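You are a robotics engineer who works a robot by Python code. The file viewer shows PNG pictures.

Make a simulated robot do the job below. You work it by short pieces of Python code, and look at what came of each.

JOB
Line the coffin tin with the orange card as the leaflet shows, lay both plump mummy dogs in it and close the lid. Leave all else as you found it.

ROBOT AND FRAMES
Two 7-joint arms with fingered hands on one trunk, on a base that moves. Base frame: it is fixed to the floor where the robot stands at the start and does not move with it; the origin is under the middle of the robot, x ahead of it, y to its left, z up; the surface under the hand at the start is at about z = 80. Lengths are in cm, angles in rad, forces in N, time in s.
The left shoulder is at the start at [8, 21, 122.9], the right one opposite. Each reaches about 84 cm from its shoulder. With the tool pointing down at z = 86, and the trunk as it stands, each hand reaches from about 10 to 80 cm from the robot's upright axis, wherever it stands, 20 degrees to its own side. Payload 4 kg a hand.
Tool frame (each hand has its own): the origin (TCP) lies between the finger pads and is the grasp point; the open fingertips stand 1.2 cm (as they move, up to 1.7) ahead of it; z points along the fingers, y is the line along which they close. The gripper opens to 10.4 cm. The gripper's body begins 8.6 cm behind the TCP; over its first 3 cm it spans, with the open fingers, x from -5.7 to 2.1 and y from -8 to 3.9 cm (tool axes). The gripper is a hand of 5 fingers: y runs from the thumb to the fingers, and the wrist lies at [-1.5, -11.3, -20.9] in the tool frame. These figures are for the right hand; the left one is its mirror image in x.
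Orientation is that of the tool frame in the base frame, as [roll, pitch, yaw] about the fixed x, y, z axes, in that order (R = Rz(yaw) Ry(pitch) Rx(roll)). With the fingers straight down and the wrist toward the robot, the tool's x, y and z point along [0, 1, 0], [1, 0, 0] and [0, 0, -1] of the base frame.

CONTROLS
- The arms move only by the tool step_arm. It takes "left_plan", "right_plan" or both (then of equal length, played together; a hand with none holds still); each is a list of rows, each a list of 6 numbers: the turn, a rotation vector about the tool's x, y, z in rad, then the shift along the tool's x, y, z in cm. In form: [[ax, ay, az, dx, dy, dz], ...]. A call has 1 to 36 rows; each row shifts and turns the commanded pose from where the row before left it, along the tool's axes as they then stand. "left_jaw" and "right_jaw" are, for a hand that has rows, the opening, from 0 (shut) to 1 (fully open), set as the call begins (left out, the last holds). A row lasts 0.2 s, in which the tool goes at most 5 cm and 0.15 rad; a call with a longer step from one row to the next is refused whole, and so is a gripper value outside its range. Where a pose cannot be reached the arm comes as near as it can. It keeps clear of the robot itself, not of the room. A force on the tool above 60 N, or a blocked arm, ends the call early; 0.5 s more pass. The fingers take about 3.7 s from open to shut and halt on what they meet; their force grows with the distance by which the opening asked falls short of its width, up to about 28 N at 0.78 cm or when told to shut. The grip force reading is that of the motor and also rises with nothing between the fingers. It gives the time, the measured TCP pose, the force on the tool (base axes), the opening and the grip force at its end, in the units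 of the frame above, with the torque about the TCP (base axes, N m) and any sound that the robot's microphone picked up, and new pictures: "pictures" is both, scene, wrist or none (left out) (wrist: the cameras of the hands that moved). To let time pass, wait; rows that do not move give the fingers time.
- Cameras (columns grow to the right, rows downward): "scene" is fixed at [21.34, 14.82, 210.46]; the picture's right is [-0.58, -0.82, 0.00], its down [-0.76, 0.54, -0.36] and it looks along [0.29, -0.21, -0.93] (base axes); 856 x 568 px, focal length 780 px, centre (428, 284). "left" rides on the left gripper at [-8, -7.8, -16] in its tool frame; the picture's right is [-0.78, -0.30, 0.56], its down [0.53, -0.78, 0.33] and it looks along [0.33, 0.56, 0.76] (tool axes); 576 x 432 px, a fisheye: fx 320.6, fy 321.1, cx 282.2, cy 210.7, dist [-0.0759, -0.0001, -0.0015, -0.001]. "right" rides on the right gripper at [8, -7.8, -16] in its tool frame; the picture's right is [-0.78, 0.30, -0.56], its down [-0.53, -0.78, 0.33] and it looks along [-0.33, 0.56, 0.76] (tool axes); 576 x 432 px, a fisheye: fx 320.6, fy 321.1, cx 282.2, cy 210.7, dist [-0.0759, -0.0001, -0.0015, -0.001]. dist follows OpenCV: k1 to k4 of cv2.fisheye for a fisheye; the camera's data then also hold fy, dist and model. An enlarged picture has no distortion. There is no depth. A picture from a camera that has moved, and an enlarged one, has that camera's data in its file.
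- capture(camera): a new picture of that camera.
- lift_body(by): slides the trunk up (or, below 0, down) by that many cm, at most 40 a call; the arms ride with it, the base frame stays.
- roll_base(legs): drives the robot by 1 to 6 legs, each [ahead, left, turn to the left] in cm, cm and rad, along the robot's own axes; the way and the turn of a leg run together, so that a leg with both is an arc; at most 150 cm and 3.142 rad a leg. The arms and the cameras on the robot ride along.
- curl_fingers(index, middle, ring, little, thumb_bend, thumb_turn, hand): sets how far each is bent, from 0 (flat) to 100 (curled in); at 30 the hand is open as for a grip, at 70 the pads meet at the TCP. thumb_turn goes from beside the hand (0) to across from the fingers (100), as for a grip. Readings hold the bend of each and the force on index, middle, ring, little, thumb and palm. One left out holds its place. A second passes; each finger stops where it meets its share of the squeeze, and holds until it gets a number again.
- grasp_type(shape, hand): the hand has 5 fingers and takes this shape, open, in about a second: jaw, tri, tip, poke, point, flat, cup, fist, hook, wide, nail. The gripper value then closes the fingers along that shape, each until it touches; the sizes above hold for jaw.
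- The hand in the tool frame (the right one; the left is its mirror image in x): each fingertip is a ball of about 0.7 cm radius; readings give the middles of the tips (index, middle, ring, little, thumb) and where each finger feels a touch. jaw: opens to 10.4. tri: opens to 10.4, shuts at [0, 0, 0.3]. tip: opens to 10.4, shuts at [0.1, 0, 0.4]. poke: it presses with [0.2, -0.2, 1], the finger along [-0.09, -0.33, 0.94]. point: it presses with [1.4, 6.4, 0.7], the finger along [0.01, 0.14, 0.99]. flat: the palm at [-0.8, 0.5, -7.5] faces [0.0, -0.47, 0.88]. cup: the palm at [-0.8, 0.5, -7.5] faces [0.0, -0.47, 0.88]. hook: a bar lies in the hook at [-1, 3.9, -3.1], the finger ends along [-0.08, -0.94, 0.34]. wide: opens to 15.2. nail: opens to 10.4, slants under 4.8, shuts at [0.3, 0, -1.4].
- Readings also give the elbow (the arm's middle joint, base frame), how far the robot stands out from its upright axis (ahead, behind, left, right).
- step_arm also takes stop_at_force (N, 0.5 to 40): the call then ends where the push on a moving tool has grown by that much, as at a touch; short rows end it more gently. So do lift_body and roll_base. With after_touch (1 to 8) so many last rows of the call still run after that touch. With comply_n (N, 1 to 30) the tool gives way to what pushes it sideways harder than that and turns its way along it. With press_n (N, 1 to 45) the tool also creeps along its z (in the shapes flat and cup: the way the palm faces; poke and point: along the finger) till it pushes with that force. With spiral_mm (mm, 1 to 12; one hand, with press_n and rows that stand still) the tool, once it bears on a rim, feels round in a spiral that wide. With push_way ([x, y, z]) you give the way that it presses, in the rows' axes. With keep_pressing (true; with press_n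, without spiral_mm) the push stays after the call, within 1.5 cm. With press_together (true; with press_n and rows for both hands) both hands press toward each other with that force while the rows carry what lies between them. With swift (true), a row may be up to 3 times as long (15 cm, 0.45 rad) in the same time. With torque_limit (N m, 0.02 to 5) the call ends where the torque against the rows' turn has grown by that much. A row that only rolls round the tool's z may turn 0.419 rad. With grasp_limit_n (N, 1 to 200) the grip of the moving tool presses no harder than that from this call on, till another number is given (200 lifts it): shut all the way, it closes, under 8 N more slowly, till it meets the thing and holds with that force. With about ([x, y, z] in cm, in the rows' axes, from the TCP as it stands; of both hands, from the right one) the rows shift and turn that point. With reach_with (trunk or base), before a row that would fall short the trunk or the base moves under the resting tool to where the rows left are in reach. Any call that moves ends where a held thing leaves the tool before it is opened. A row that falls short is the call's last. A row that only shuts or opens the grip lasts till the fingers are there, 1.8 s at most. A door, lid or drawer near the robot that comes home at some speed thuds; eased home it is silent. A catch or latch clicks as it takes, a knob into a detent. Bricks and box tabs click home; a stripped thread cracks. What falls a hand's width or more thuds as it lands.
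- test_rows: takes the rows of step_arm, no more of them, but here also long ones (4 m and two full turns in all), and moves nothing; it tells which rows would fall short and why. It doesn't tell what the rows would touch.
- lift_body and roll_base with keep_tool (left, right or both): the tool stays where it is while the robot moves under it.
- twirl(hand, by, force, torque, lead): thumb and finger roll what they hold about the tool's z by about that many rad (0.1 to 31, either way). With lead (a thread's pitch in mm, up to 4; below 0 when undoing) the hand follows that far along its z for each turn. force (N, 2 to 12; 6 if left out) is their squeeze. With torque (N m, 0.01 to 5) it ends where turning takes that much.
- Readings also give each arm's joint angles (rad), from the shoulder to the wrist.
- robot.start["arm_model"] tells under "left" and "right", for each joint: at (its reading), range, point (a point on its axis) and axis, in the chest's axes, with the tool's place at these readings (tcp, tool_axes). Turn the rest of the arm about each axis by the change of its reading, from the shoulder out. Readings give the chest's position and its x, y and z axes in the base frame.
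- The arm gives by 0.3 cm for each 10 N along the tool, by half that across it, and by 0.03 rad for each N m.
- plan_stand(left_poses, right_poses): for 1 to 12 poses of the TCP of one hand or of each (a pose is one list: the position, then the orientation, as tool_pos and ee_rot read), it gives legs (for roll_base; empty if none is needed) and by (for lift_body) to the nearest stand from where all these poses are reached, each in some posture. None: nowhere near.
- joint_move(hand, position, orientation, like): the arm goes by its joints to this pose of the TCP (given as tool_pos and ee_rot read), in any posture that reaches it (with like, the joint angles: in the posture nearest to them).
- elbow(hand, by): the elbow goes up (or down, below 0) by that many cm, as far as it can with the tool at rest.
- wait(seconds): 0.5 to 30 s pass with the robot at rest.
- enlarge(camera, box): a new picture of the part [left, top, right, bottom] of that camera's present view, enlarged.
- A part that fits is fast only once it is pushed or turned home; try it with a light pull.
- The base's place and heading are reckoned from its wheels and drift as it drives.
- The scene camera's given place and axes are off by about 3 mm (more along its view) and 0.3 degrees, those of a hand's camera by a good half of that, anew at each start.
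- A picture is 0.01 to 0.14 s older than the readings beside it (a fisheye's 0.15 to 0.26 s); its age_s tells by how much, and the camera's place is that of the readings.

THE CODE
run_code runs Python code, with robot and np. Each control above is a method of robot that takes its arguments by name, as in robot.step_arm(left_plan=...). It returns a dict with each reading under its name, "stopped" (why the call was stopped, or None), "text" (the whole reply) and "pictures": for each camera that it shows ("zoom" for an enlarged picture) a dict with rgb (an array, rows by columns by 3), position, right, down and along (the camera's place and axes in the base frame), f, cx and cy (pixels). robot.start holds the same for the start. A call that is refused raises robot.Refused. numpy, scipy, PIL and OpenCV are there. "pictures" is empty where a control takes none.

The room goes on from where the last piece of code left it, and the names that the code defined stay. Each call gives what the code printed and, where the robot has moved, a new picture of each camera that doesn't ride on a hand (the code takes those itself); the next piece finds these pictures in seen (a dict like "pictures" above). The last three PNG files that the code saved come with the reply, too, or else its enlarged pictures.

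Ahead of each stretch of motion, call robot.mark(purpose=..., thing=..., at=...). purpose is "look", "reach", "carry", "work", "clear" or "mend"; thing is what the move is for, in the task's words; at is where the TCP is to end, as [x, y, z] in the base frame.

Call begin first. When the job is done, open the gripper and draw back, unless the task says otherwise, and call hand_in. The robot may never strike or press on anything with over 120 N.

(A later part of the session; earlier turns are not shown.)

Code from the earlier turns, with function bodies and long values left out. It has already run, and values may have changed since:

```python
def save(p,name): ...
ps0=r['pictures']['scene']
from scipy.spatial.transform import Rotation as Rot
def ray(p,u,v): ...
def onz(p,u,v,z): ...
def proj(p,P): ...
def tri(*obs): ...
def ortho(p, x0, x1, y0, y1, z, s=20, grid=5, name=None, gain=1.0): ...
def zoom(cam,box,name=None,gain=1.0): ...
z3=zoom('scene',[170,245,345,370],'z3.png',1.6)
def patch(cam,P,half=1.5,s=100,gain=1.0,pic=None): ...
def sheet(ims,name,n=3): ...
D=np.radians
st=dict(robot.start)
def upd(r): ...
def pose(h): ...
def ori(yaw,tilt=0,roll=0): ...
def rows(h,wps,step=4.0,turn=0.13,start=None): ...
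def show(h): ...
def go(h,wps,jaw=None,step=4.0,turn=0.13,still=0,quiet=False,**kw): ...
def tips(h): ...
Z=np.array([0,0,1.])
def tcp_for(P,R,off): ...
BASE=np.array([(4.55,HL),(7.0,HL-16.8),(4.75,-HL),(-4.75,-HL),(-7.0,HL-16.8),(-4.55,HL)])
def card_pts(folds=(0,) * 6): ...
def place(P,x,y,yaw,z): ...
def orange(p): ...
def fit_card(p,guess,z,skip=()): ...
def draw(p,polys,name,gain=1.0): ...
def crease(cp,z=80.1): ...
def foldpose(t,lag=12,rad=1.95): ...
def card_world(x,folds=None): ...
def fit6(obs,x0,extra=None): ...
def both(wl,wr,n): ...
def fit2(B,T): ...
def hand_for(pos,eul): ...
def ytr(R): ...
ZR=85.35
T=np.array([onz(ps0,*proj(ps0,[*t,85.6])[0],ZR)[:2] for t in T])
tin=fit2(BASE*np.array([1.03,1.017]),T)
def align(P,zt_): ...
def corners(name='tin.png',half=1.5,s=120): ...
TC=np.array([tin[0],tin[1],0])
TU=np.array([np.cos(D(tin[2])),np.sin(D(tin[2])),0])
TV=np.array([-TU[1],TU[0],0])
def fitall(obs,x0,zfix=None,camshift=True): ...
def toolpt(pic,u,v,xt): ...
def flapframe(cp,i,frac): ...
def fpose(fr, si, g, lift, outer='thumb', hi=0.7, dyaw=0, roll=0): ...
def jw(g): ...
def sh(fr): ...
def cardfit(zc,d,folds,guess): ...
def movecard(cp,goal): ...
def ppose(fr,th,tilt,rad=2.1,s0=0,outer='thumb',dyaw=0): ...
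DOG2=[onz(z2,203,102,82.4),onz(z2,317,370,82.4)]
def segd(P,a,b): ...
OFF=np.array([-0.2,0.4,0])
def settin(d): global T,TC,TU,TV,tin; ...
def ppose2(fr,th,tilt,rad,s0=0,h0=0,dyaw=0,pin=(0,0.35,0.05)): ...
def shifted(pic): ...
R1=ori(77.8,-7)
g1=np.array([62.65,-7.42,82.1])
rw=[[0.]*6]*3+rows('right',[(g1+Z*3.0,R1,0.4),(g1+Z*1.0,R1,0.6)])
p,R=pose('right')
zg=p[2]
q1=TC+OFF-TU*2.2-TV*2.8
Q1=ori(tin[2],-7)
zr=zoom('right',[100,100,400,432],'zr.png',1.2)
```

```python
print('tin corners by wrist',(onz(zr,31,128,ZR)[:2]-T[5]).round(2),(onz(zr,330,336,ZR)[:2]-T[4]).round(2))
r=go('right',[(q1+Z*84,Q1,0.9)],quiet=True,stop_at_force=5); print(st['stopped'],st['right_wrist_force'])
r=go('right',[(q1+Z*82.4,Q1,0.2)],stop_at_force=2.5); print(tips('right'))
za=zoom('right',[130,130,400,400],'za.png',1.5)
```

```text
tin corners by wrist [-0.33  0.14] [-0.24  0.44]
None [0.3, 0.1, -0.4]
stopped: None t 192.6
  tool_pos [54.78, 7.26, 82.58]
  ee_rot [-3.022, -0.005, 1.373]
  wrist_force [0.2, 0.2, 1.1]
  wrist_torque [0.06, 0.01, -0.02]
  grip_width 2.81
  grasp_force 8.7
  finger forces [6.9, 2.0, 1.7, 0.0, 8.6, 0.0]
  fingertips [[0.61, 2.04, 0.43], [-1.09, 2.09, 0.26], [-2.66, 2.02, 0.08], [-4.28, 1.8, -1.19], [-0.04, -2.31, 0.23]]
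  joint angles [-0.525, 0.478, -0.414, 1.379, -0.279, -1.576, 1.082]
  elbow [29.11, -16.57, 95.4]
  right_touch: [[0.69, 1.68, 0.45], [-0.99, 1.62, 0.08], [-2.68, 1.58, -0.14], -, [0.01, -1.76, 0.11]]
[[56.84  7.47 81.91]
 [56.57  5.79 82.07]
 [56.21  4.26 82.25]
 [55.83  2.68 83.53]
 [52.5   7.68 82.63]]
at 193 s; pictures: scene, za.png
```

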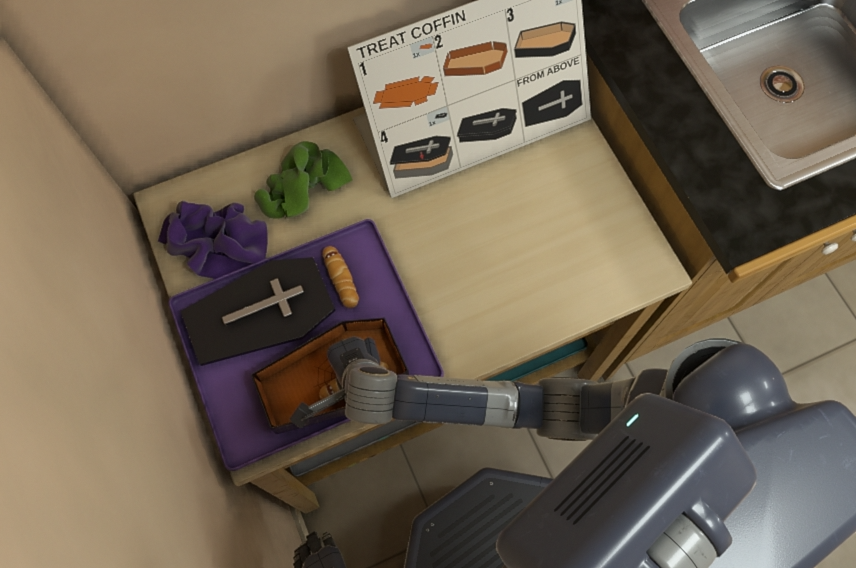

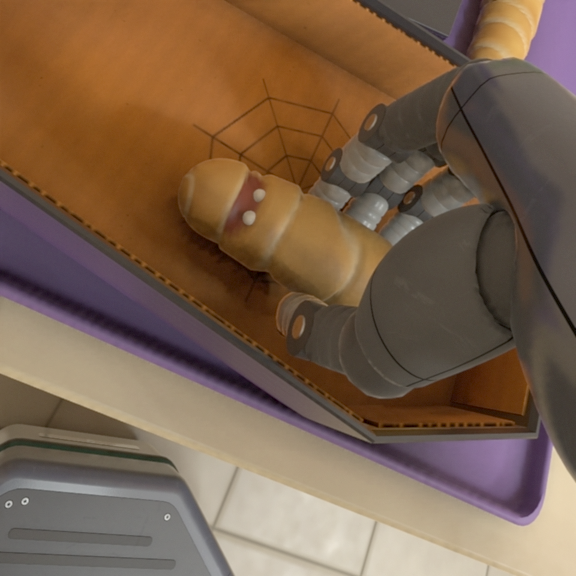

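```python
p,R=pose('right')
c2=(DOG2[0]+DOG2[1])/2; a2=DOG2[0]-DOG2[1]; a2/=np.linalg.norm(a2); y2=np.degrees(np.arctan2(a2[1],a2[0]))+90
g2=c2+OFF-a2*0.3; R2=ori(y2,12); print(g2,y2)
wp=[(p+Z*1.2,R,0.6),(p+Z*6,R,1.6),(np.array([63,3,90.5]),ori(35,3)),(g2+Z*5.0,R2)]
rw=[[0.]*6]*3+rows('right',wp)
t=robot.test_rows(right_plan=rw+rows('right',[(g2-Z*0.4,R2)],start=wp[-1]))['text']; print(t)
if t.startswith('every'):
    robot.mark(purpose='clear',thing='plump mummy dog',at=(p+Z*6).round(1).tolist())
    upd(robot.step_arm(right_plan=[[0.]*6]*3+rows('right',wp[:2]),right_jaw=4.15/15.2))
    robot.mark(purpose='reach',thing='second plump mummy dog',at=g2.round(1).tolist())
    _,rp=both(None,wp[2:],16); upd(robot.step_arm(right_plan=rp)); show('right'); print(tips('right'))
zr=zoom('right',[100,80,400,400],'zr.png',1.5)
zc=zoom('scene',[240,235,460,445],'c.png',1.3)
```

```text
[71.4174891  -1.50266588 82.4       ] 78.28190007110994
every row is in reach
right fingertips at the last pose, as now bent (base frame): [[71.2, 0.7, 81.9], [72.9, 0.4, 82.0], [74.4, 0.1, 82.3], [75.9, -0.8, 83.4], [70.9, -3.6, 81.1]]
stopped: None t 199.2
  tool_pos [71.48, -1.44, 87.5]
  ee_rot [2.934, 0.002, 2.943]
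  wrist_force [-0.6, -0.4, -0.4]
  wrist_torque [0.0, -0.02, 0.03]
  grip_width 4.02
  grasp_force 0.2
  finger forces [0.0, 0.0, 0.1, 0.1, 0.0, 0.1]
  fingertips [[0.6, 2.82, 0.35], [-1.15, 2.86, 0.41], [-2.73, 2.84, -0.04], [-4.32, 3.0, -1.23], [0.09, -2.95, 0.35]]
  joint angles [0.024, 0.89, -0.297, 0.744, 1.042, -1.318, -1.29]
  elbow [40.38, -22.48, 102.51]
[[71.45  1.45 87.74]
 [73.18  1.16 87.69]
 [74.7   0.74 88.13]
 [76.24  0.34 89.33]
 [70.84 -4.18 86.55]]
at 199 s; pictures: scene, zr.png, c.png
```

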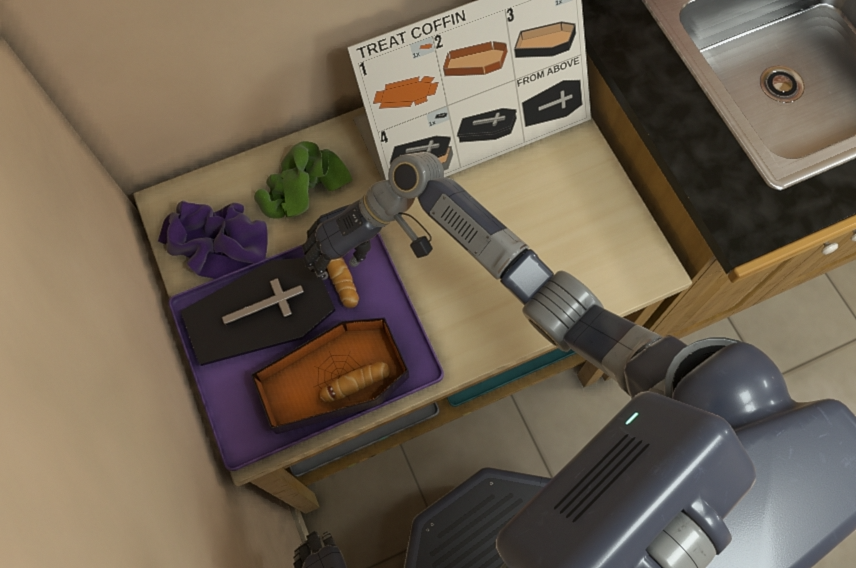

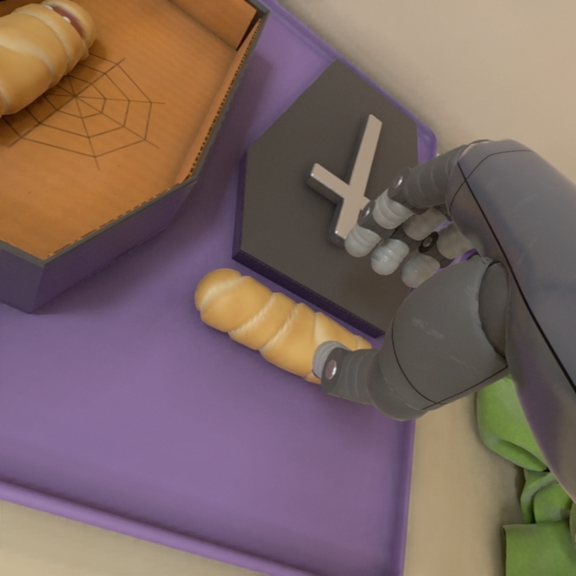

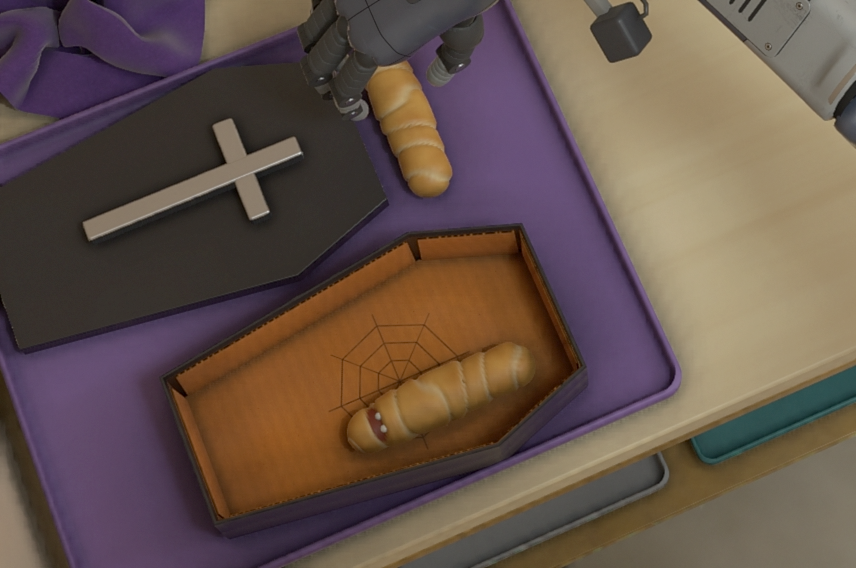

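```python
s3=shifted(z3)
print('lid headnear top',tri((s3,780,286),(zr,240,249)),'bottom',tri((s3,782,297),(zr,233,259)))
print('lid shnear top',tri((s3,630,415),(zr,247,153)),'footnear',tri((s3,163,540),(zr,337,59)))
print('cross near arm',tri((s3,551,322),(zr,315,164)),tri((s3,581,309),(zr,310,176)),'foot',tri((s3,279,357),(zr,369,115)))
print('tin shfar',tri((shifted(zc),410,233),(zr,196,181)),'headfar',tri((shifted(zc),522,223),(zr,44,267)))
l2=np.array([-a2[1],a2[0],0])
for z in (81.7,82): print(z,'dog lateral',[round(float((onz(zr,*uv,z)-g2)@l2),2) for uv in [(222,295),(293,337)]],'lid edge',[round(float((onz(zr,*uv,z)-g2)@l2),2) for uv in [(240,249),(380,328)]])
e1=[onz(zc,367,431,82.4),onz(zc,513,364,82.4)]; print('dog1 in tin',[((q-TC)@TU,(q-TC)@TV) for q in e1])
```

```text
lid headnear top (array([67.51,  2.37, 81.87]), [0.05, 0.05]) bottom (array([67.61,  2.42, 80.56]), [0.1, 0.1])
lid shnear top (array([66.58,  9.81, 81.48]), [0.05, 0.05]) footnear (array([72.4 , 26.67, 81.82]), [0.06, 0.06])
cross near arm (array([70.91, 10.36, 82.95]), [0.03, 0.03]) (array([70.71,  9.15, 82.86]), [0.02, 0.02]) foot (array([75.62, 19.49, 82.93]), [0.0, 0.0])
tin shfar (array([63.62,  2.84, 85.12]), [0.13, 0.13]) headfar (array([60.07, -3.24, 85.04]), [0.07, 0.07])
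81.7 dog lateral [0.16, -0.03] lid edge [3.15, 3.4]
82 dog lateral [-0.01, -0.19] lid edge [2.93, 3.19]
dog1 in tin [(np.float64(-2.5451622033479024), np.float64(1.6981282094960755)), (np.float64(-2.3043221480560243), np.float64(-8.174584973407368))]
at 199 s; pictures: none, as the robot has not moved
```

```python
gb=np.array([g2[0],g2[1],0])
r=go('right',[(gb-l2*0.2+Z*83.6,R2,1.0)],quiet=True)
r=go('right',[(gb-l2*0.2+Z*82.25,R2,0.3)],stop_at_force=3,quiet=True); print(st['stopped'],st['right_tool_pos'],st['right_finger forces'])
rw=[[0.]*6]+rows('right',[(gb-l2*0.05+Z*81.97,R2,0.2)])+[[0.]*6]*4
r=upd(robot.step_arm(right_plan=rw,right_jaw=0,grasp_limit_n=9)); show('right'); print(tips('right'))
za=zoom('right',[150,170,380,390],'za.png',1.3)
```

```text
None [71.57, -1.63, 82.48] [0.1, 0.1, 0.1, 0.0, 0.8, 0.1]
stopped: None t 204.2
  tool_pos [71.51, -1.5, 82.36]
  ee_rot [2.928, 0.005, 2.937]
  wrist_force [-0.1, -1.0, 5.8]
  wrist_torque [0.0, -0.05, -0.02]
  grip_width 2.81
  grasp_force 8.9
  finger forces [6.0, 1.9, 1.3, 0.0, 8.4, 0.1]
  fingertips [[0.61, 2.07, 0.5], [-1.02, 1.99, 0.28], [-2.67, 1.75, 0.01], [-4.22, 1.73, -1.14], [0.08, -2.26, 0.28]]
  joint angles [0.0, 0.873, -0.274, 0.59, 1.066, -1.216, -1.433]
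  elbow [40.62, -21.82, 102.11]
  left_mean force: [-0.28, -0.13, 0.16]
  right_mean force: [0.43, -1.2, 5.83]
  right_touch: [[0.61, 1.47, 0.52], [-1.02, 1.51, 0.45], [-2.71, 1.34, 0.03], -, [0.0, -1.79, 0.17]]
[[71.35  0.71 82.31]
 [72.92  0.26 82.51]
 [74.47 -0.37 82.73]
 [75.93 -0.94 83.86]
 [71.   -3.59 81.61]]
at 204 s; pictures: scene, za.png
```

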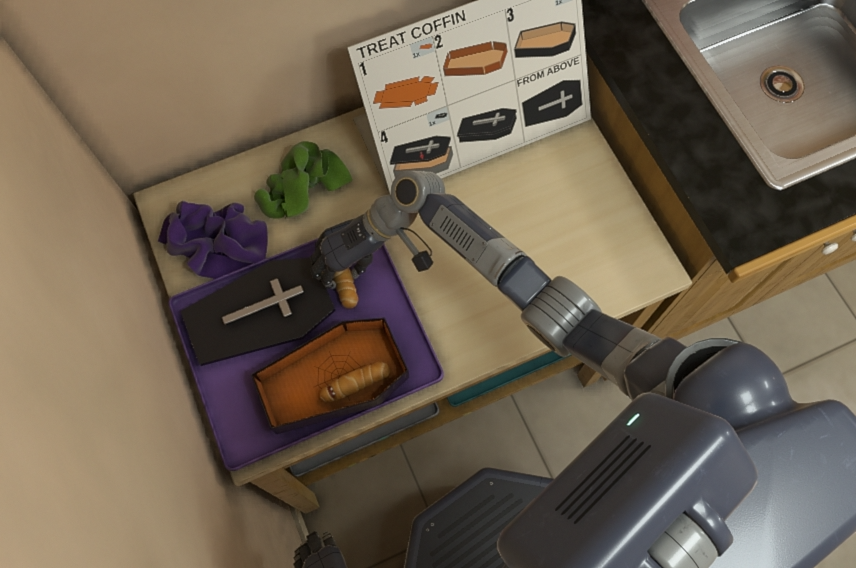

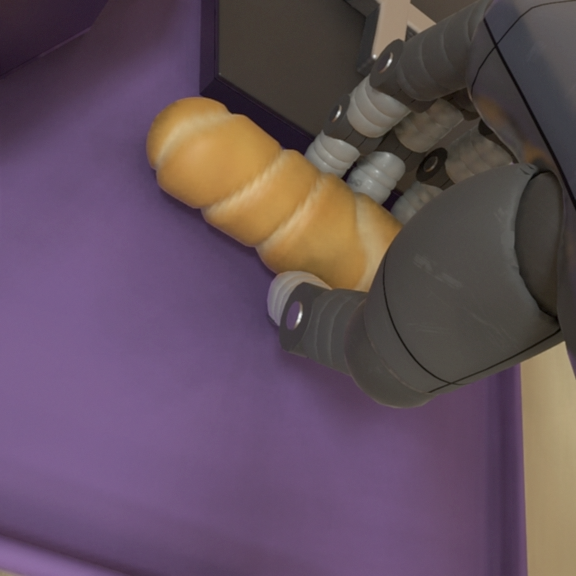

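```python
p,R=pose('right'); zg=p[2]
OFF=np.array([-0.25,0.4,0])
q2=TC+OFF+TU*2.55-TV*2.9; Q2=ori(tin[2]+1,10)
robot.mark(purpose='carry',thing='second plump mummy dog',at=(q2+Z*(zg+0.5)).round(1).tolist())
r=go('right',[(p+Z*1.8-l2*0.3,R,0.5),(p+Z*6.8-l2*0.3,R,1.5)])
if st['right_finger forces'][4]>3 and st['right_grip_width']>2.3:
    _,rp=both(None,[(np.array([66,2.5,90]),ori(35,11)),(q2+Z*88.3,Q2)],17)
    upd(robot.step_arm(right_plan=rp)); show('right')
zr=zoom('right',[100,100,400,432],'zr.png',1.4)
zc=zoom('scene',[240,235,460,445],'c.png',1.3)
```

```text
stopped: None t 206.2
  tool_pos [71.45, -1.94, 88.71]
  ee_rot [2.936, 0.001, 2.942]
  wrist_force [-0.7, 1.0, -0.2]
  wrist_torque [0.03, -0.01, 0.01]
  grip_width 2.75
  grasp_force 8.6
  finger forces [4.4, 1.5, 2.1, 0.1, 8.1, 0.0]
  fingertips [[0.61, 2.07, 0.5], [-1.08, 2.11, 0.41], [-2.74, 1.9, 0.02], [-4.22, 1.73, -1.14], [-0.11, -2.3, 0.25]]
  joint angles [0.033, 0.888, -0.284, 0.787, 1.025, -1.351, -1.262]
  elbow [40.52, -22.66, 102.48]
  right_touch: [[0.55, 1.52, 0.53], [-1.09, 1.5, 0.52], [-2.74, 1.37, 0.17], -, [-0.06, -1.75, 0.16]]
stopped: None t 210.2
  tool_pos [59.16, 6.52, 88.41]
  ee_rot [2.969, -0.005, 1.389]
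  wrist_force [0.3, 0.4, -1.1]
  wrist_torque [-0.02, -0.03, 0.0]
  grip_width 2.75
  grasp_force 9.3
  finger forces [4.9, 1.4, 1.7, 0.1, 8.0, 0.0]
  fingertips [[0.61, 2.07, 0.5], [-1.08, 2.11, 0.41], [-2.74, 1.9, 0.02], [-4.22, 1.73, -1.14], [0.09, -2.33, 0.3]]
  joint angles [-0.567, 0.475, -0.386, 1.464, -0.55, -1.511, 1.054]
  elbow [28.93, -15.68, 95.32]
  right_touch: [[0.65, 1.5, 0.47], [-1.03, 1.48, 0.5], [-2.73, 1.31, 0.13], -, [-0.06, -1.78, 0.19]]
at 210 s; pictures: scene, zr.png, c.png
```

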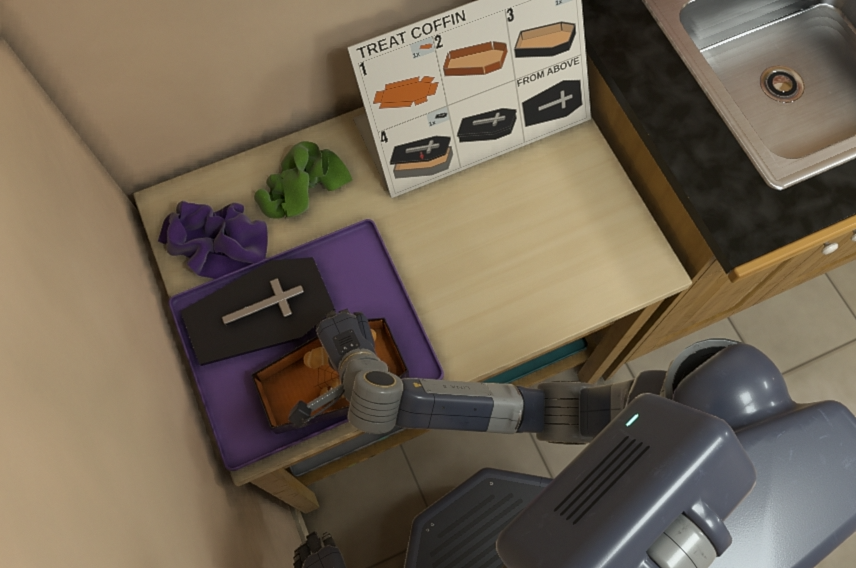

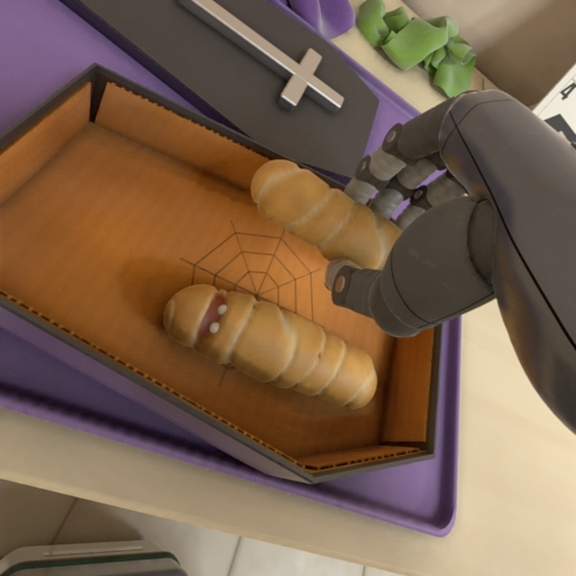

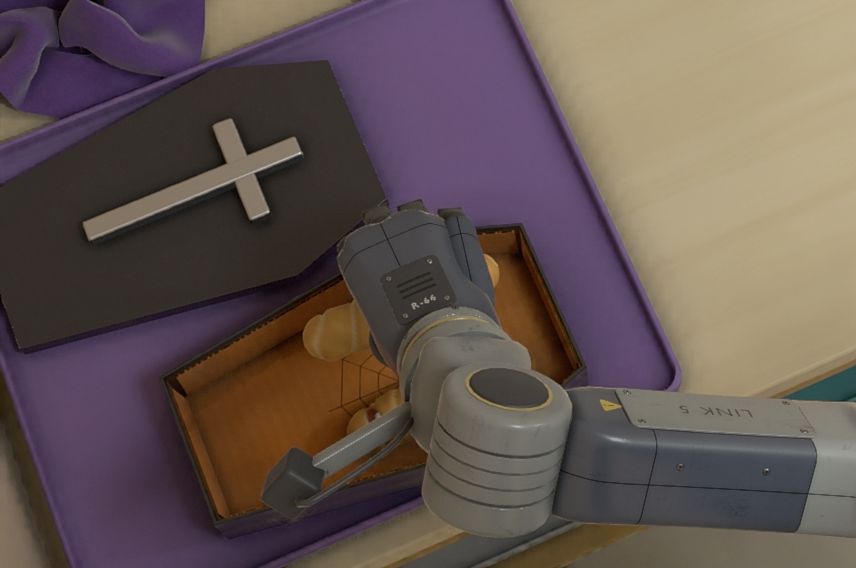

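```python
q2=TC+OFF+TU*2.75-TV*3.0; Q2=ori(tin[2]+1,6)
r=go('right',[(q2+Z*86.5,Q2,0.9),(q2+Z*84,Q2,0.6)],quiet=True,stop_at_force=4); print(st['stopped'],st['right_wrist_force'])
if not st['stopped']:
    r=go('right',[(q2+Z*82.4,Q2,0.2)],stop_at_force=2.5); print(tips('right'))
za=zoom('right',[130,110,400,400],'za.png',1.5)
```

```text
None [-0.4, 0.0, -0.9]
stopped: stopped in row 6 (right hand): the force on the tool changed by as much as was asked; the commanded pose now lies on the row's line, as far along as the tool got t 214.2
  tool_pos [59.38, 6.0, 83.21]
  ee_rot [3.039, 0.001, 1.389]
  wrist_force [-1.9, 0.5, -0.5]
  wrist_torque [0.02, -0.02, 0.02]
  grip_width 2.63
  grasp_force 9.0
  finger forces [4.6, 3.3, 1.3, 0.0, 8.3, 0.1]
  fingertips [[0.61, 2.07, 0.5], [-1.17, 2.06, 0.32], [-2.77, 1.74, 0.02], [-4.22, 1.73, -1.14], [-0.02, -2.23, 0.28]]
  joint angles [-0.527, 0.45, -0.398, 1.351, -0.49, -1.414, 1.091]
  elbow [28.49, -16.6, 94.98]
  right_touch: [[0.57, 1.49, 0.5], [-1.05, 1.45, 0.52], [-2.75, 1.24, 0.06], -, [-0.01, -1.72, 0.21]]
[[61.57  6.22 82.92]
 [61.22  4.47 83.1 ]
 [60.58  2.96 83.37]
 [60.19  1.56 84.53]
 [57.22  6.38 82.7 ]]
at 214 s; pictures: scene, za.png
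```

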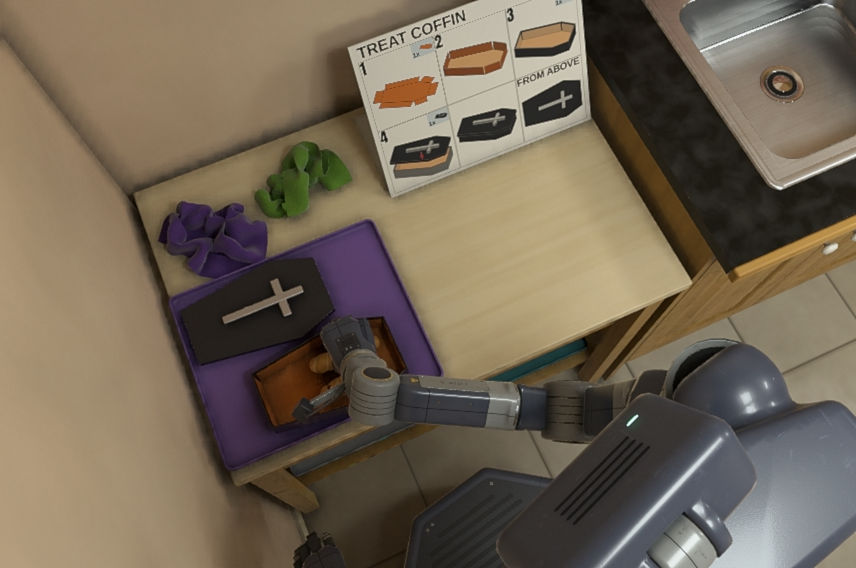

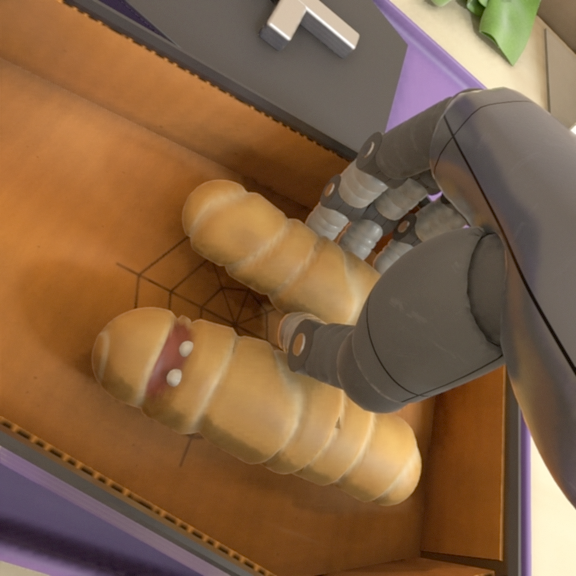

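```python
p,R=pose('right')
r=go('right',[(p-TU*0.45-Z*0.05,R,0.2),(p-TU*0.5-Z*0.55,R,0.15)],stop_at_force=4); print(tips('right'))
za=zoom('right',[130,110,400,400],'za.png',1.5)
```

```text
stopped: stopped in row 7 (right hand): the force on the tool changed by as much as was asked; the commanded pose now lies on the row's line, as far along as the tool got t 216.3
  tool_pos [59.1, 6.13, 82.91]
  ee_rot [3.039, 0.001, 1.389]
  wrist_force [0.3, 0.6, 0.5]
  wrist_torque [0.0, -0.01, 0.01]
  grip_width 2.69
  grasp_force 8.8
  finger forces [4.6, 1.8, 1.7, 0.0, 7.7, 0.1]
  fingertips [[0.61, 2.07, 0.5], [-1.05, 2.08, 0.47], [-2.74, 1.88, -0.04], [-4.22, 1.73, -1.14], [-0.06, -2.27, 0.28]]
  joint angles [-0.532, 0.442, -0.401, 1.354, -0.496, -1.414, 1.101]
  elbow [28.12, -16.78, 95.17]
  right_touch: [[0.64, 1.51, 0.47], [-1.21, 1.46, 0.47], [-2.66, 1.3, -0.02], -, [-0.09, -1.85, 0.2]]
[[61.29  6.35 82.62]
 [60.99  4.71 82.66]
 [60.44  3.1  83.15]
 [59.91  1.69 84.23]
 [56.9   6.47 82.4 ]]
at 216 s; pictures: scene, za.png
```

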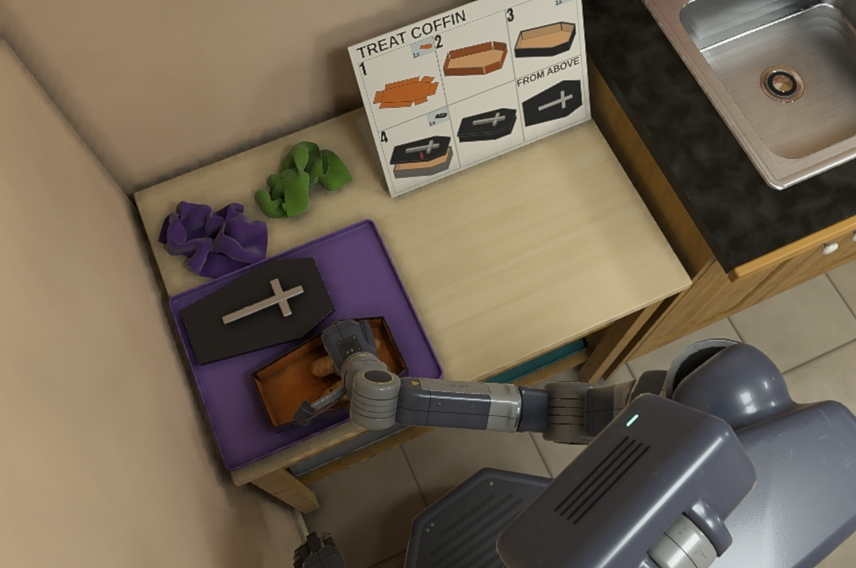

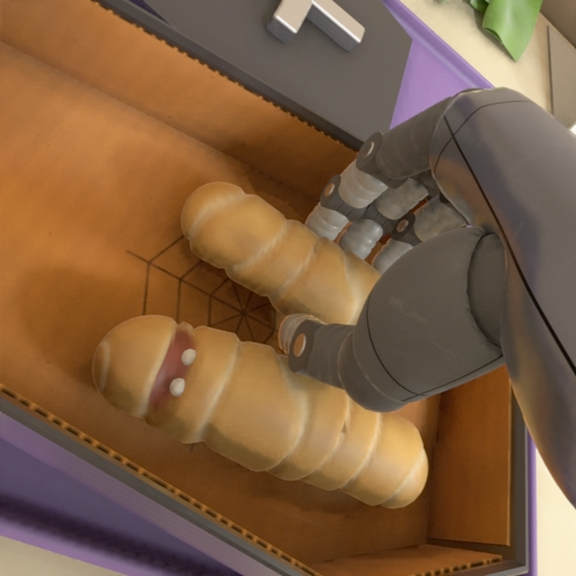

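```python
p,R=pose('right')
robot.mark(purpose='clear',thing='second plump mummy dog',at=(p+Z*6).round(1).tolist())
r=upd(robot.step_arm(right_plan=[[0.]*6]*2+rows('right',[(p+Z*1.2-TU*0.1,R,0.5),(p+Z*6-TU*0.1,R,1.6)]),right_jaw=3.6/15.2)); show('right')
ZL=81.8
LC=np.array([onz(ps0,*proj(ps0,[*q,82.0])[0],ZL) for q in [(82.75,24.22),(81.87,6.45),(78.05,-0.03),(67.56,2.03),(66.48,9.45),(72.42,26.25)]])
lid=fit2(BASE*np.array([1.12,1.065]),LC[:,:2]); L0=(LC-np.array([lid[0],lid[1],ZL]))@Rot.from_euler('z',lid[2],degrees=True).as_matrix(); print(lid,L0.round(2))
CR=np.array([onz(z3,*uv,82.95) for uv in [(267,327),(279,358),(625,182),(637,210),(486,162),(519,151),(550,323),(582,309)]])
print(((CR-np.array([lid[0],lid[1],ZL]))@Rot.from_euler('z',lid[2],degrees=True).as_matrix()).round(2))
LU=np.array([np.cos(D(lid[2])),np.sin(D(lid[2])),0]); LV=np.array([-LU[1],LU[0],0])
gl=np.array([lid[0],lid[1],0])+OFF+LV*0.1; Rl=ori(lid[2],1.5)
print(robot.test_rows(right_plan=rows('right',[(gl+Z*87,Rl),(gl+Z*82.9,Rl)]))['text'])
zr=zoom('right',[100,100,400,432],'zr.png',1.4)
zc=zoom('scene',[170,235,420,445]); draw(zc,[(LC,(0,255,255)),(np.c_[T,np.full(6,ZR)],(0,255,255))],'c.png',1.4)
```

```text
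stopped: None t 219.0
  tool_pos [58.84, 6.27, 88.81]
  ee_rot [3.04, 0.0, 1.391]
  wrist_force [-0.5, -0.2, 0.9]
  wrist_torque [0.0, -0.03, 0.02]
  grip_width 3.59
  grasp_force 0.0
  finger forces [0.0, 0.0, 0.0, 0.1, 0.1, 0.1]
  fingertips [[0.68, 2.49, 0.42], [-1.14, 2.52, 0.39], [-2.66, 2.5, -0.01], [-4.2, 2.64, -1.18], [0.01, -2.64, 0.37]]
  joint angles [-0.541, 0.51, -0.384, 1.471, -0.468, -1.569, 1.007]
  elbow [30.17, -15.26, 95.82]
[ 75.30420532  13.19640102 -11.13313755] [[  5.28  12.28  -0.  ]
 [  7.85  -5.35  -0.  ]
 [  5.35 -12.46  -0.  ]
 [ -5.36 -12.46  -0.  ]
 [ -7.85  -5.38  -0.  ]
 [ -5.27  12.28  -0.  ]]
[[ 0.69  5.91  1.15]
 [-0.67  5.89  1.15]
 [ 0.66 -8.58  1.15]
 [-0.61 -8.59  1.15]
 [ 3.63 -3.97  1.15]
 [ 3.54 -5.29  1.15]
 [-3.55 -3.94  1.15]
 [-3.52 -5.25  1.15]]
right hand would fall short: row 7 (row 7: joint 4 at its end (1 is at the shoulder); short by 1.7 cm and 0.0 rad; the last pose is in reach with the trunk moved by -5.0 cm; with reach_with the robot looks for a place from which the rows are in reach)
right fingertips at the last pose, as now bent (base frame): [[77.7, 13.6, 82.7], [77.4, 12.0, 82.7], [77.1, 10.4, 83.1], [76.9, 8.9, 84.3], [72.6, 14.0, 82.7]]
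at 219 s; pictures: scene, zr.png, c.png
```

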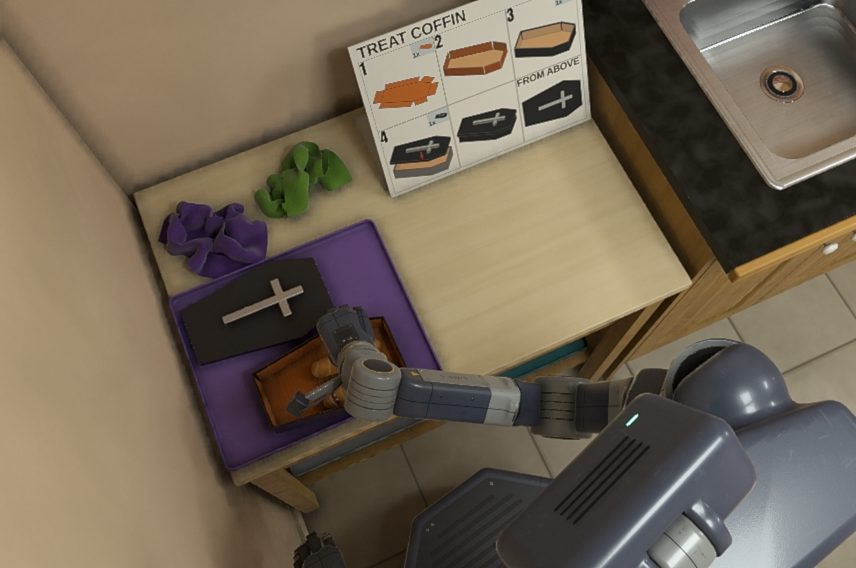

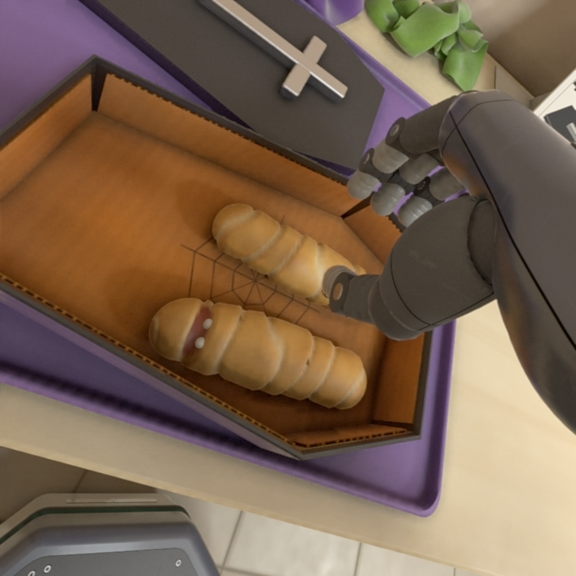

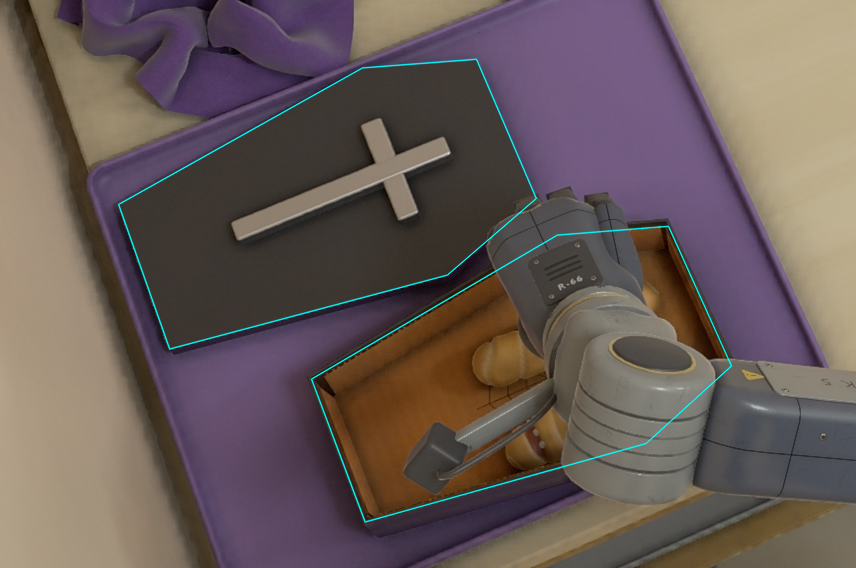

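```python
robot.mark(purpose='reach',thing='lid',at=(gl+Z*83).round(1).tolist())
upd(robot.lift_body(by=-10,keep_tool='right')); print(st['right_tool_pos'],st['right_elbow'],st['left_tool_pos'],st['stopped'])
wp=[(np.array([66,9.5,89.5]),Rl,3.0),(gl+Z*87.5-LU*0.8,Rl,2.5),(gl+Z*85.5,Rl,1.2)]
t=robot.test_rows(right_plan=rows('right',wp+[(gl+Z*82.8,Rl),(gl+Z*90,Rl),(TC+OFF+Z*90,Rl),(TC+OFF+Z*86.5,Rl)]))['text']; print(t)
if t.startswith('every'):
    r=go('right',wp); print(tips('right'))
zr=zoom('right',[100,100,400,432],'zr.png',1.4)
zc=zoom('scene',[170,235,420,445]); draw(zc,[(LC,(0,255,255)),(np.c_[T,np.full(6,ZR)],(0,255,255))],'c.png',1.4)
corners()
```

```text
[58.82, 6.27, 88.84] [33.89, -12.75, 88.71] [31.12, 25.6, 66.06] None
every row is in reach
right fingertips at the last pose, as now bent (base frame): [[59.9, 9.5, 86.2], [59.6, 7.8, 86.2], [59.3, 6.3, 86.6], [59.1, 4.8, 87.8], [54.8, 9.9, 86.1]]
stopped: None t 224.1
  tool_pos [75.21, 13.52, 85.49]
  ee_rot [3.115, 0.004, 1.379]
  wrist_force [-0.3, -0.1, 0.5]
  wrist_torque [-0.01, 0.04, 0.01]
  grip_width 3.59
  grasp_force 0.1
  finger forces [0.1, 0.0, 0.1, 0.1, 0.0, 0.0]
  fingertips [[0.68, 2.49, 0.42], [-1.14, 2.52, 0.39], [-2.66, 2.5, -0.01], [-4.2, 2.64, -1.18], [0.01, -2.64, 0.37]]
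  joint angles [-0.616, 1.241, -0.258, 0.44, -0.302, -1.267, 0.976]
  elbow [41.01, -5.94, 101.27]
[[77.79 13.71 85.13]
 [77.48 11.92 85.17]
 [77.16 10.43 85.58]
 [76.97  8.9  86.76]
 [72.63 14.03 85.05]]
at 224 s; pictures: scene, zr.png, c.png, tin.png
```

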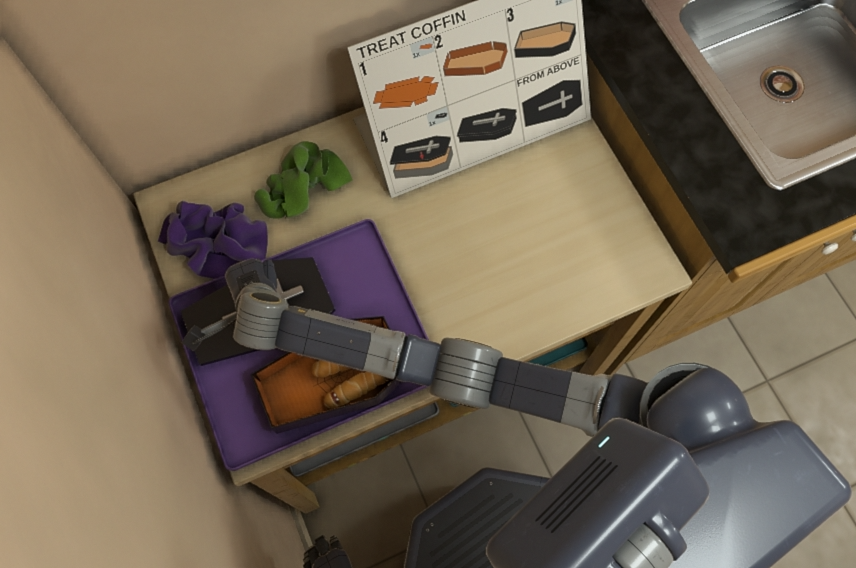

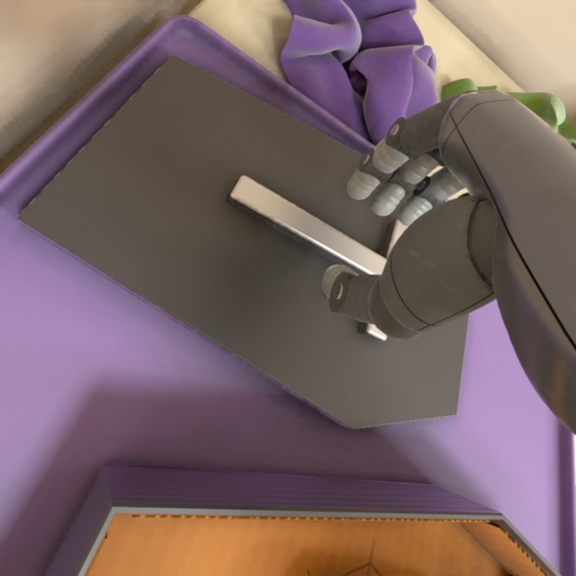

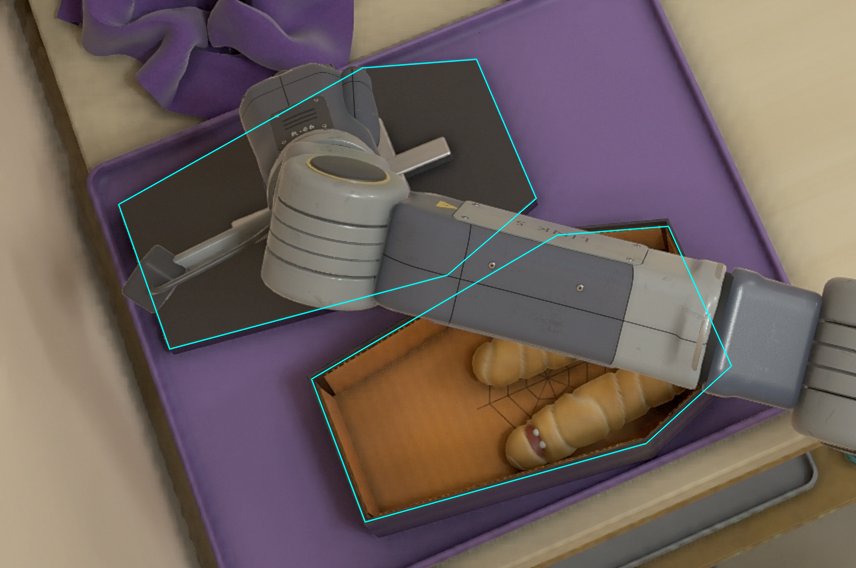

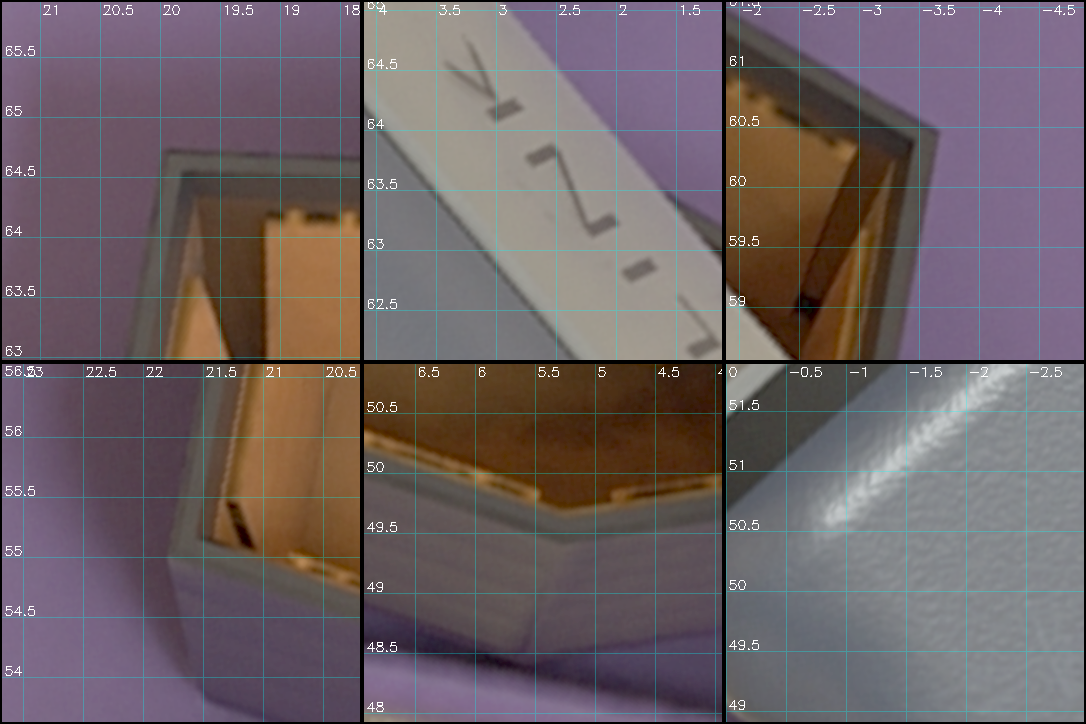

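```python
settin({0:(64.55,19.82),2:(60.38,-3.45),4:(49.68,5.24),5:(55.15,21.55)})
cf=(onz(zr,244,174,82.95)+onz(zr,228,196,82.95))/2; print('bar foot end rel grasp',((cf-gl)@LU).round(2),((cf-gl)@LV).round(2))
print('lid corners wrist-scene',[(onz(zr,*uv,ZL)-LC[k]).round(2) for k,uv in {0:(174,55),5:(20,213),4:(355,428),3:(457,414)}.items()])
r=go('right',[(gl+Z*83.8,Rl,0.9)],quiet=True)
r=go('right',[(gl+Z*82.6,Rl,0.2)],stop_at_force=2.5); print(tips('right'))
za=zoom('right',[150,170,380,390],'za.png',1.3)
```

```text
tin [ 57.71   9.08 -10.48]
bar foot end rel grasp -0.02 5.85
lid corners wrist-scene [array([-0.26,  0.42,  0.  ]), array([-0.08,  0.46,  0.  ]), array([-0.16,  0.24,  0.  ]), array([-0.13,  0.25,  0.  ])]
stopped: stopped in row 6 (right hand): the force on the tool changed by as much as was asked; the commanded pose now lies on the row's line, as far along as the tool got t 226.7
  tool_pos [75.16, 13.61, 83.13]
  ee_rot [3.113, -0.002, 1.379]
  wrist_force [-0.4, 0.1, 0.2]
  wrist_torque [-0.02, -0.02, 0.0]
  grip_width 3.59
  grasp_force 0.0
  finger forces [0.1, 0.0, 0.0, 0.1, 0.1, 0.0]
  fingertips [[0.68, 2.49, 0.42], [-1.14, 2.52, 0.39], [-2.66, 2.5, -0.01], [-4.2, 2.64, -1.18], [0.01, -2.64, 0.37]]
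  joint angles [-0.623, 1.223, -0.262, 0.394, -0.309, -1.208, 1.011]
  elbow [41.11, -5.91, 100.73]
[[77.74 13.8  82.78]
 [77.43 12.01 82.81]
 [77.11 10.52 83.21]
 [76.92  8.99 84.38]
 [72.58 14.12 82.68]]
at 227 s; pictures: scene, za.png
```

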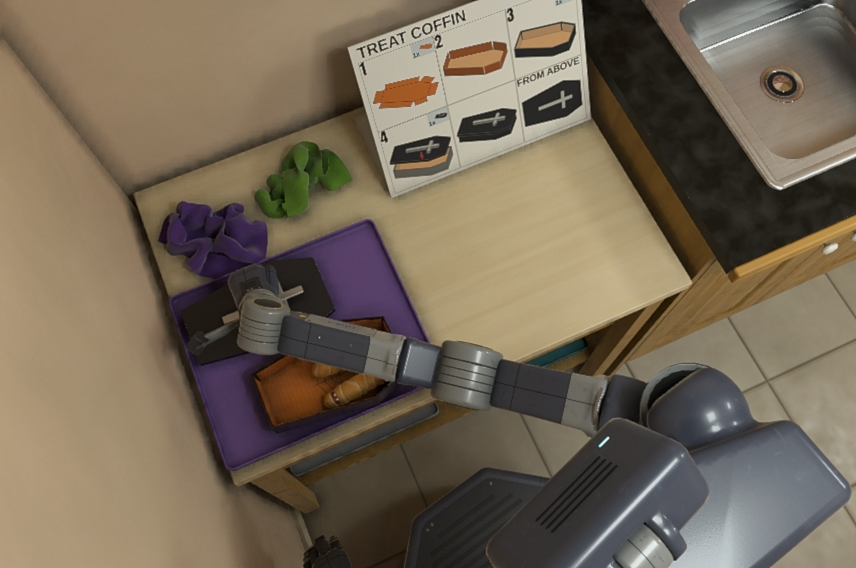

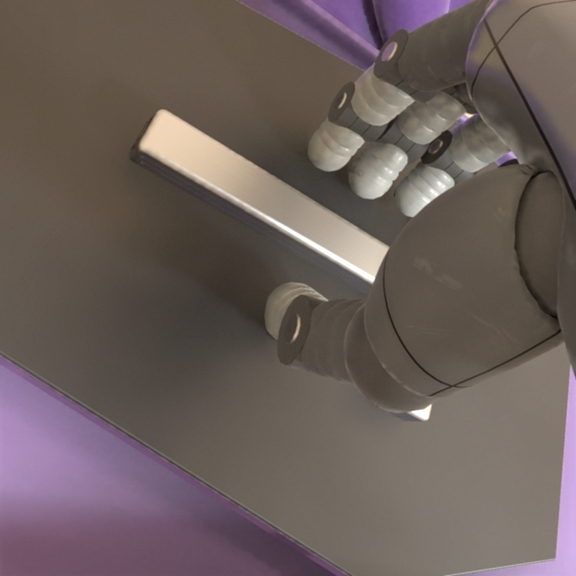

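```python
p,R=pose('right')
r=go('right',[(p-Z*0.08,ori(lid[2],0))],grasp_limit_n=20,quiet=True)
r=upd(robot.curl_fingers(hand='right',index=74,middle=72,thumb_bend=72)); show('right'); print(tips('right'),st['right_bend'])
za=zoom('right',[150,170,380,390],'za.png',1.3)
```

```text
stopped: None t 228.5
  tool_pos [75.04, 13.87, 83.21]
  ee_rot [3.141, 0.004, 1.381]
  wrist_force [-0.4, 0.7, 1.8]
  wrist_torque [-0.05, -0.03, 0.01]
  grip_width 0.93
  grasp_force 14.0
  finger forces [7.1, 6.5, 0.0, 0.1, 14.1, 0.0]
  fingertips [[0.74, 1.56, 0.44], [-1.11, 1.47, 0.48], [-2.66, 2.5, -0.01], [-4.2, 2.64, -1.18], [0.13, -0.89, 0.39]]
  joint angles [-0.627, 1.255, -0.25, 0.342, -0.293, -1.204, 0.997]
  elbow [41.21, -5.77, 101.54]
  left_mean force: [-0.1, -0.26, 0.18]
  right_mean force: [-0.49, -0.16, 0.67]
  right_touch: [[0.73, 1.01, 0.36], [-1.07, 1.03, 0.52], -, -, [0.12, -0.39, 0.37]]
[[76.71 14.3  82.77]
 [76.27 12.5  82.74]
 [76.99 10.79 83.23]
 [76.84  9.25 84.41]
 [74.19 14.16 82.82]] [64.0, 64.0, 56.0, 56.0, 72.0, 100.0]
at 228 s; pictures: scene, za.png
```

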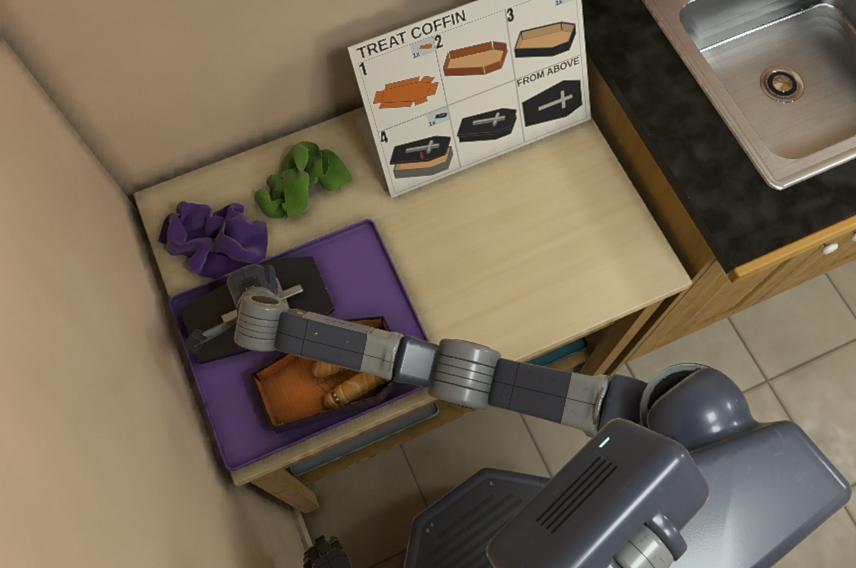

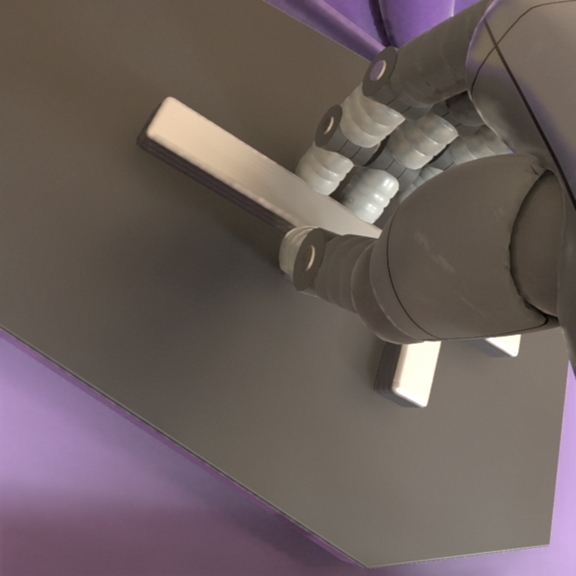

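```python
p,R=pose('right'); pg,Rg=p.copy(),R.copy()
z_before=zoom('right',[100,100,400,432],'zr0.png',1.4)
robot.mark(purpose='carry',thing='lid',at=(TC+OFF+Z*86.9).round(1).tolist())
r=go('right',[(p+Z*1.2,R,0.4),(p+Z*6.2-LU*0.5,R,1.2)],still=2)
zr=zoom('right',[100,100,400,432],'zr.png',1.4)
zc=zoom('scene',[160,225,410,435],'c.png',1.5)
```

```text
stopped: None t 230.6
  tool_pos [74.57, 13.84, 89.12]
  ee_rot [-3.141, 0.004, 1.379]
  wrist_force [0.0, 0.4, 0.0]
  wrist_torque [0.02, 0.01, 0.03]
  grip_width 0.95
  grasp_force 12.6
  finger forces [6.0, 6.6, 0.1, 0.0, 12.6, 0.1]
  fingertips [[0.71, 1.4, 0.45], [-1.11, 1.47, 0.48], [-2.66, 2.5, -0.01], [-4.2, 2.64, -1.18], [-0.04, -1.0, 0.3]]
  joint angles [-0.621, 1.299, -0.237, 0.466, -0.281, -1.356, 0.93]
  elbow [41.44, -5.31, 103.08]
  left_mean force: [0.39, -0.29, -0.27]
  right_mean force: [-0.21, 0.08, -1.25]
  right_touch: [[0.7, 0.87, 0.41], [-1.15, 1.12, 0.52], -, -, [-0.01, -0.38, 0.46]]
at 231 s; pictures: scene, zr0.png, zr.png, c.png
```

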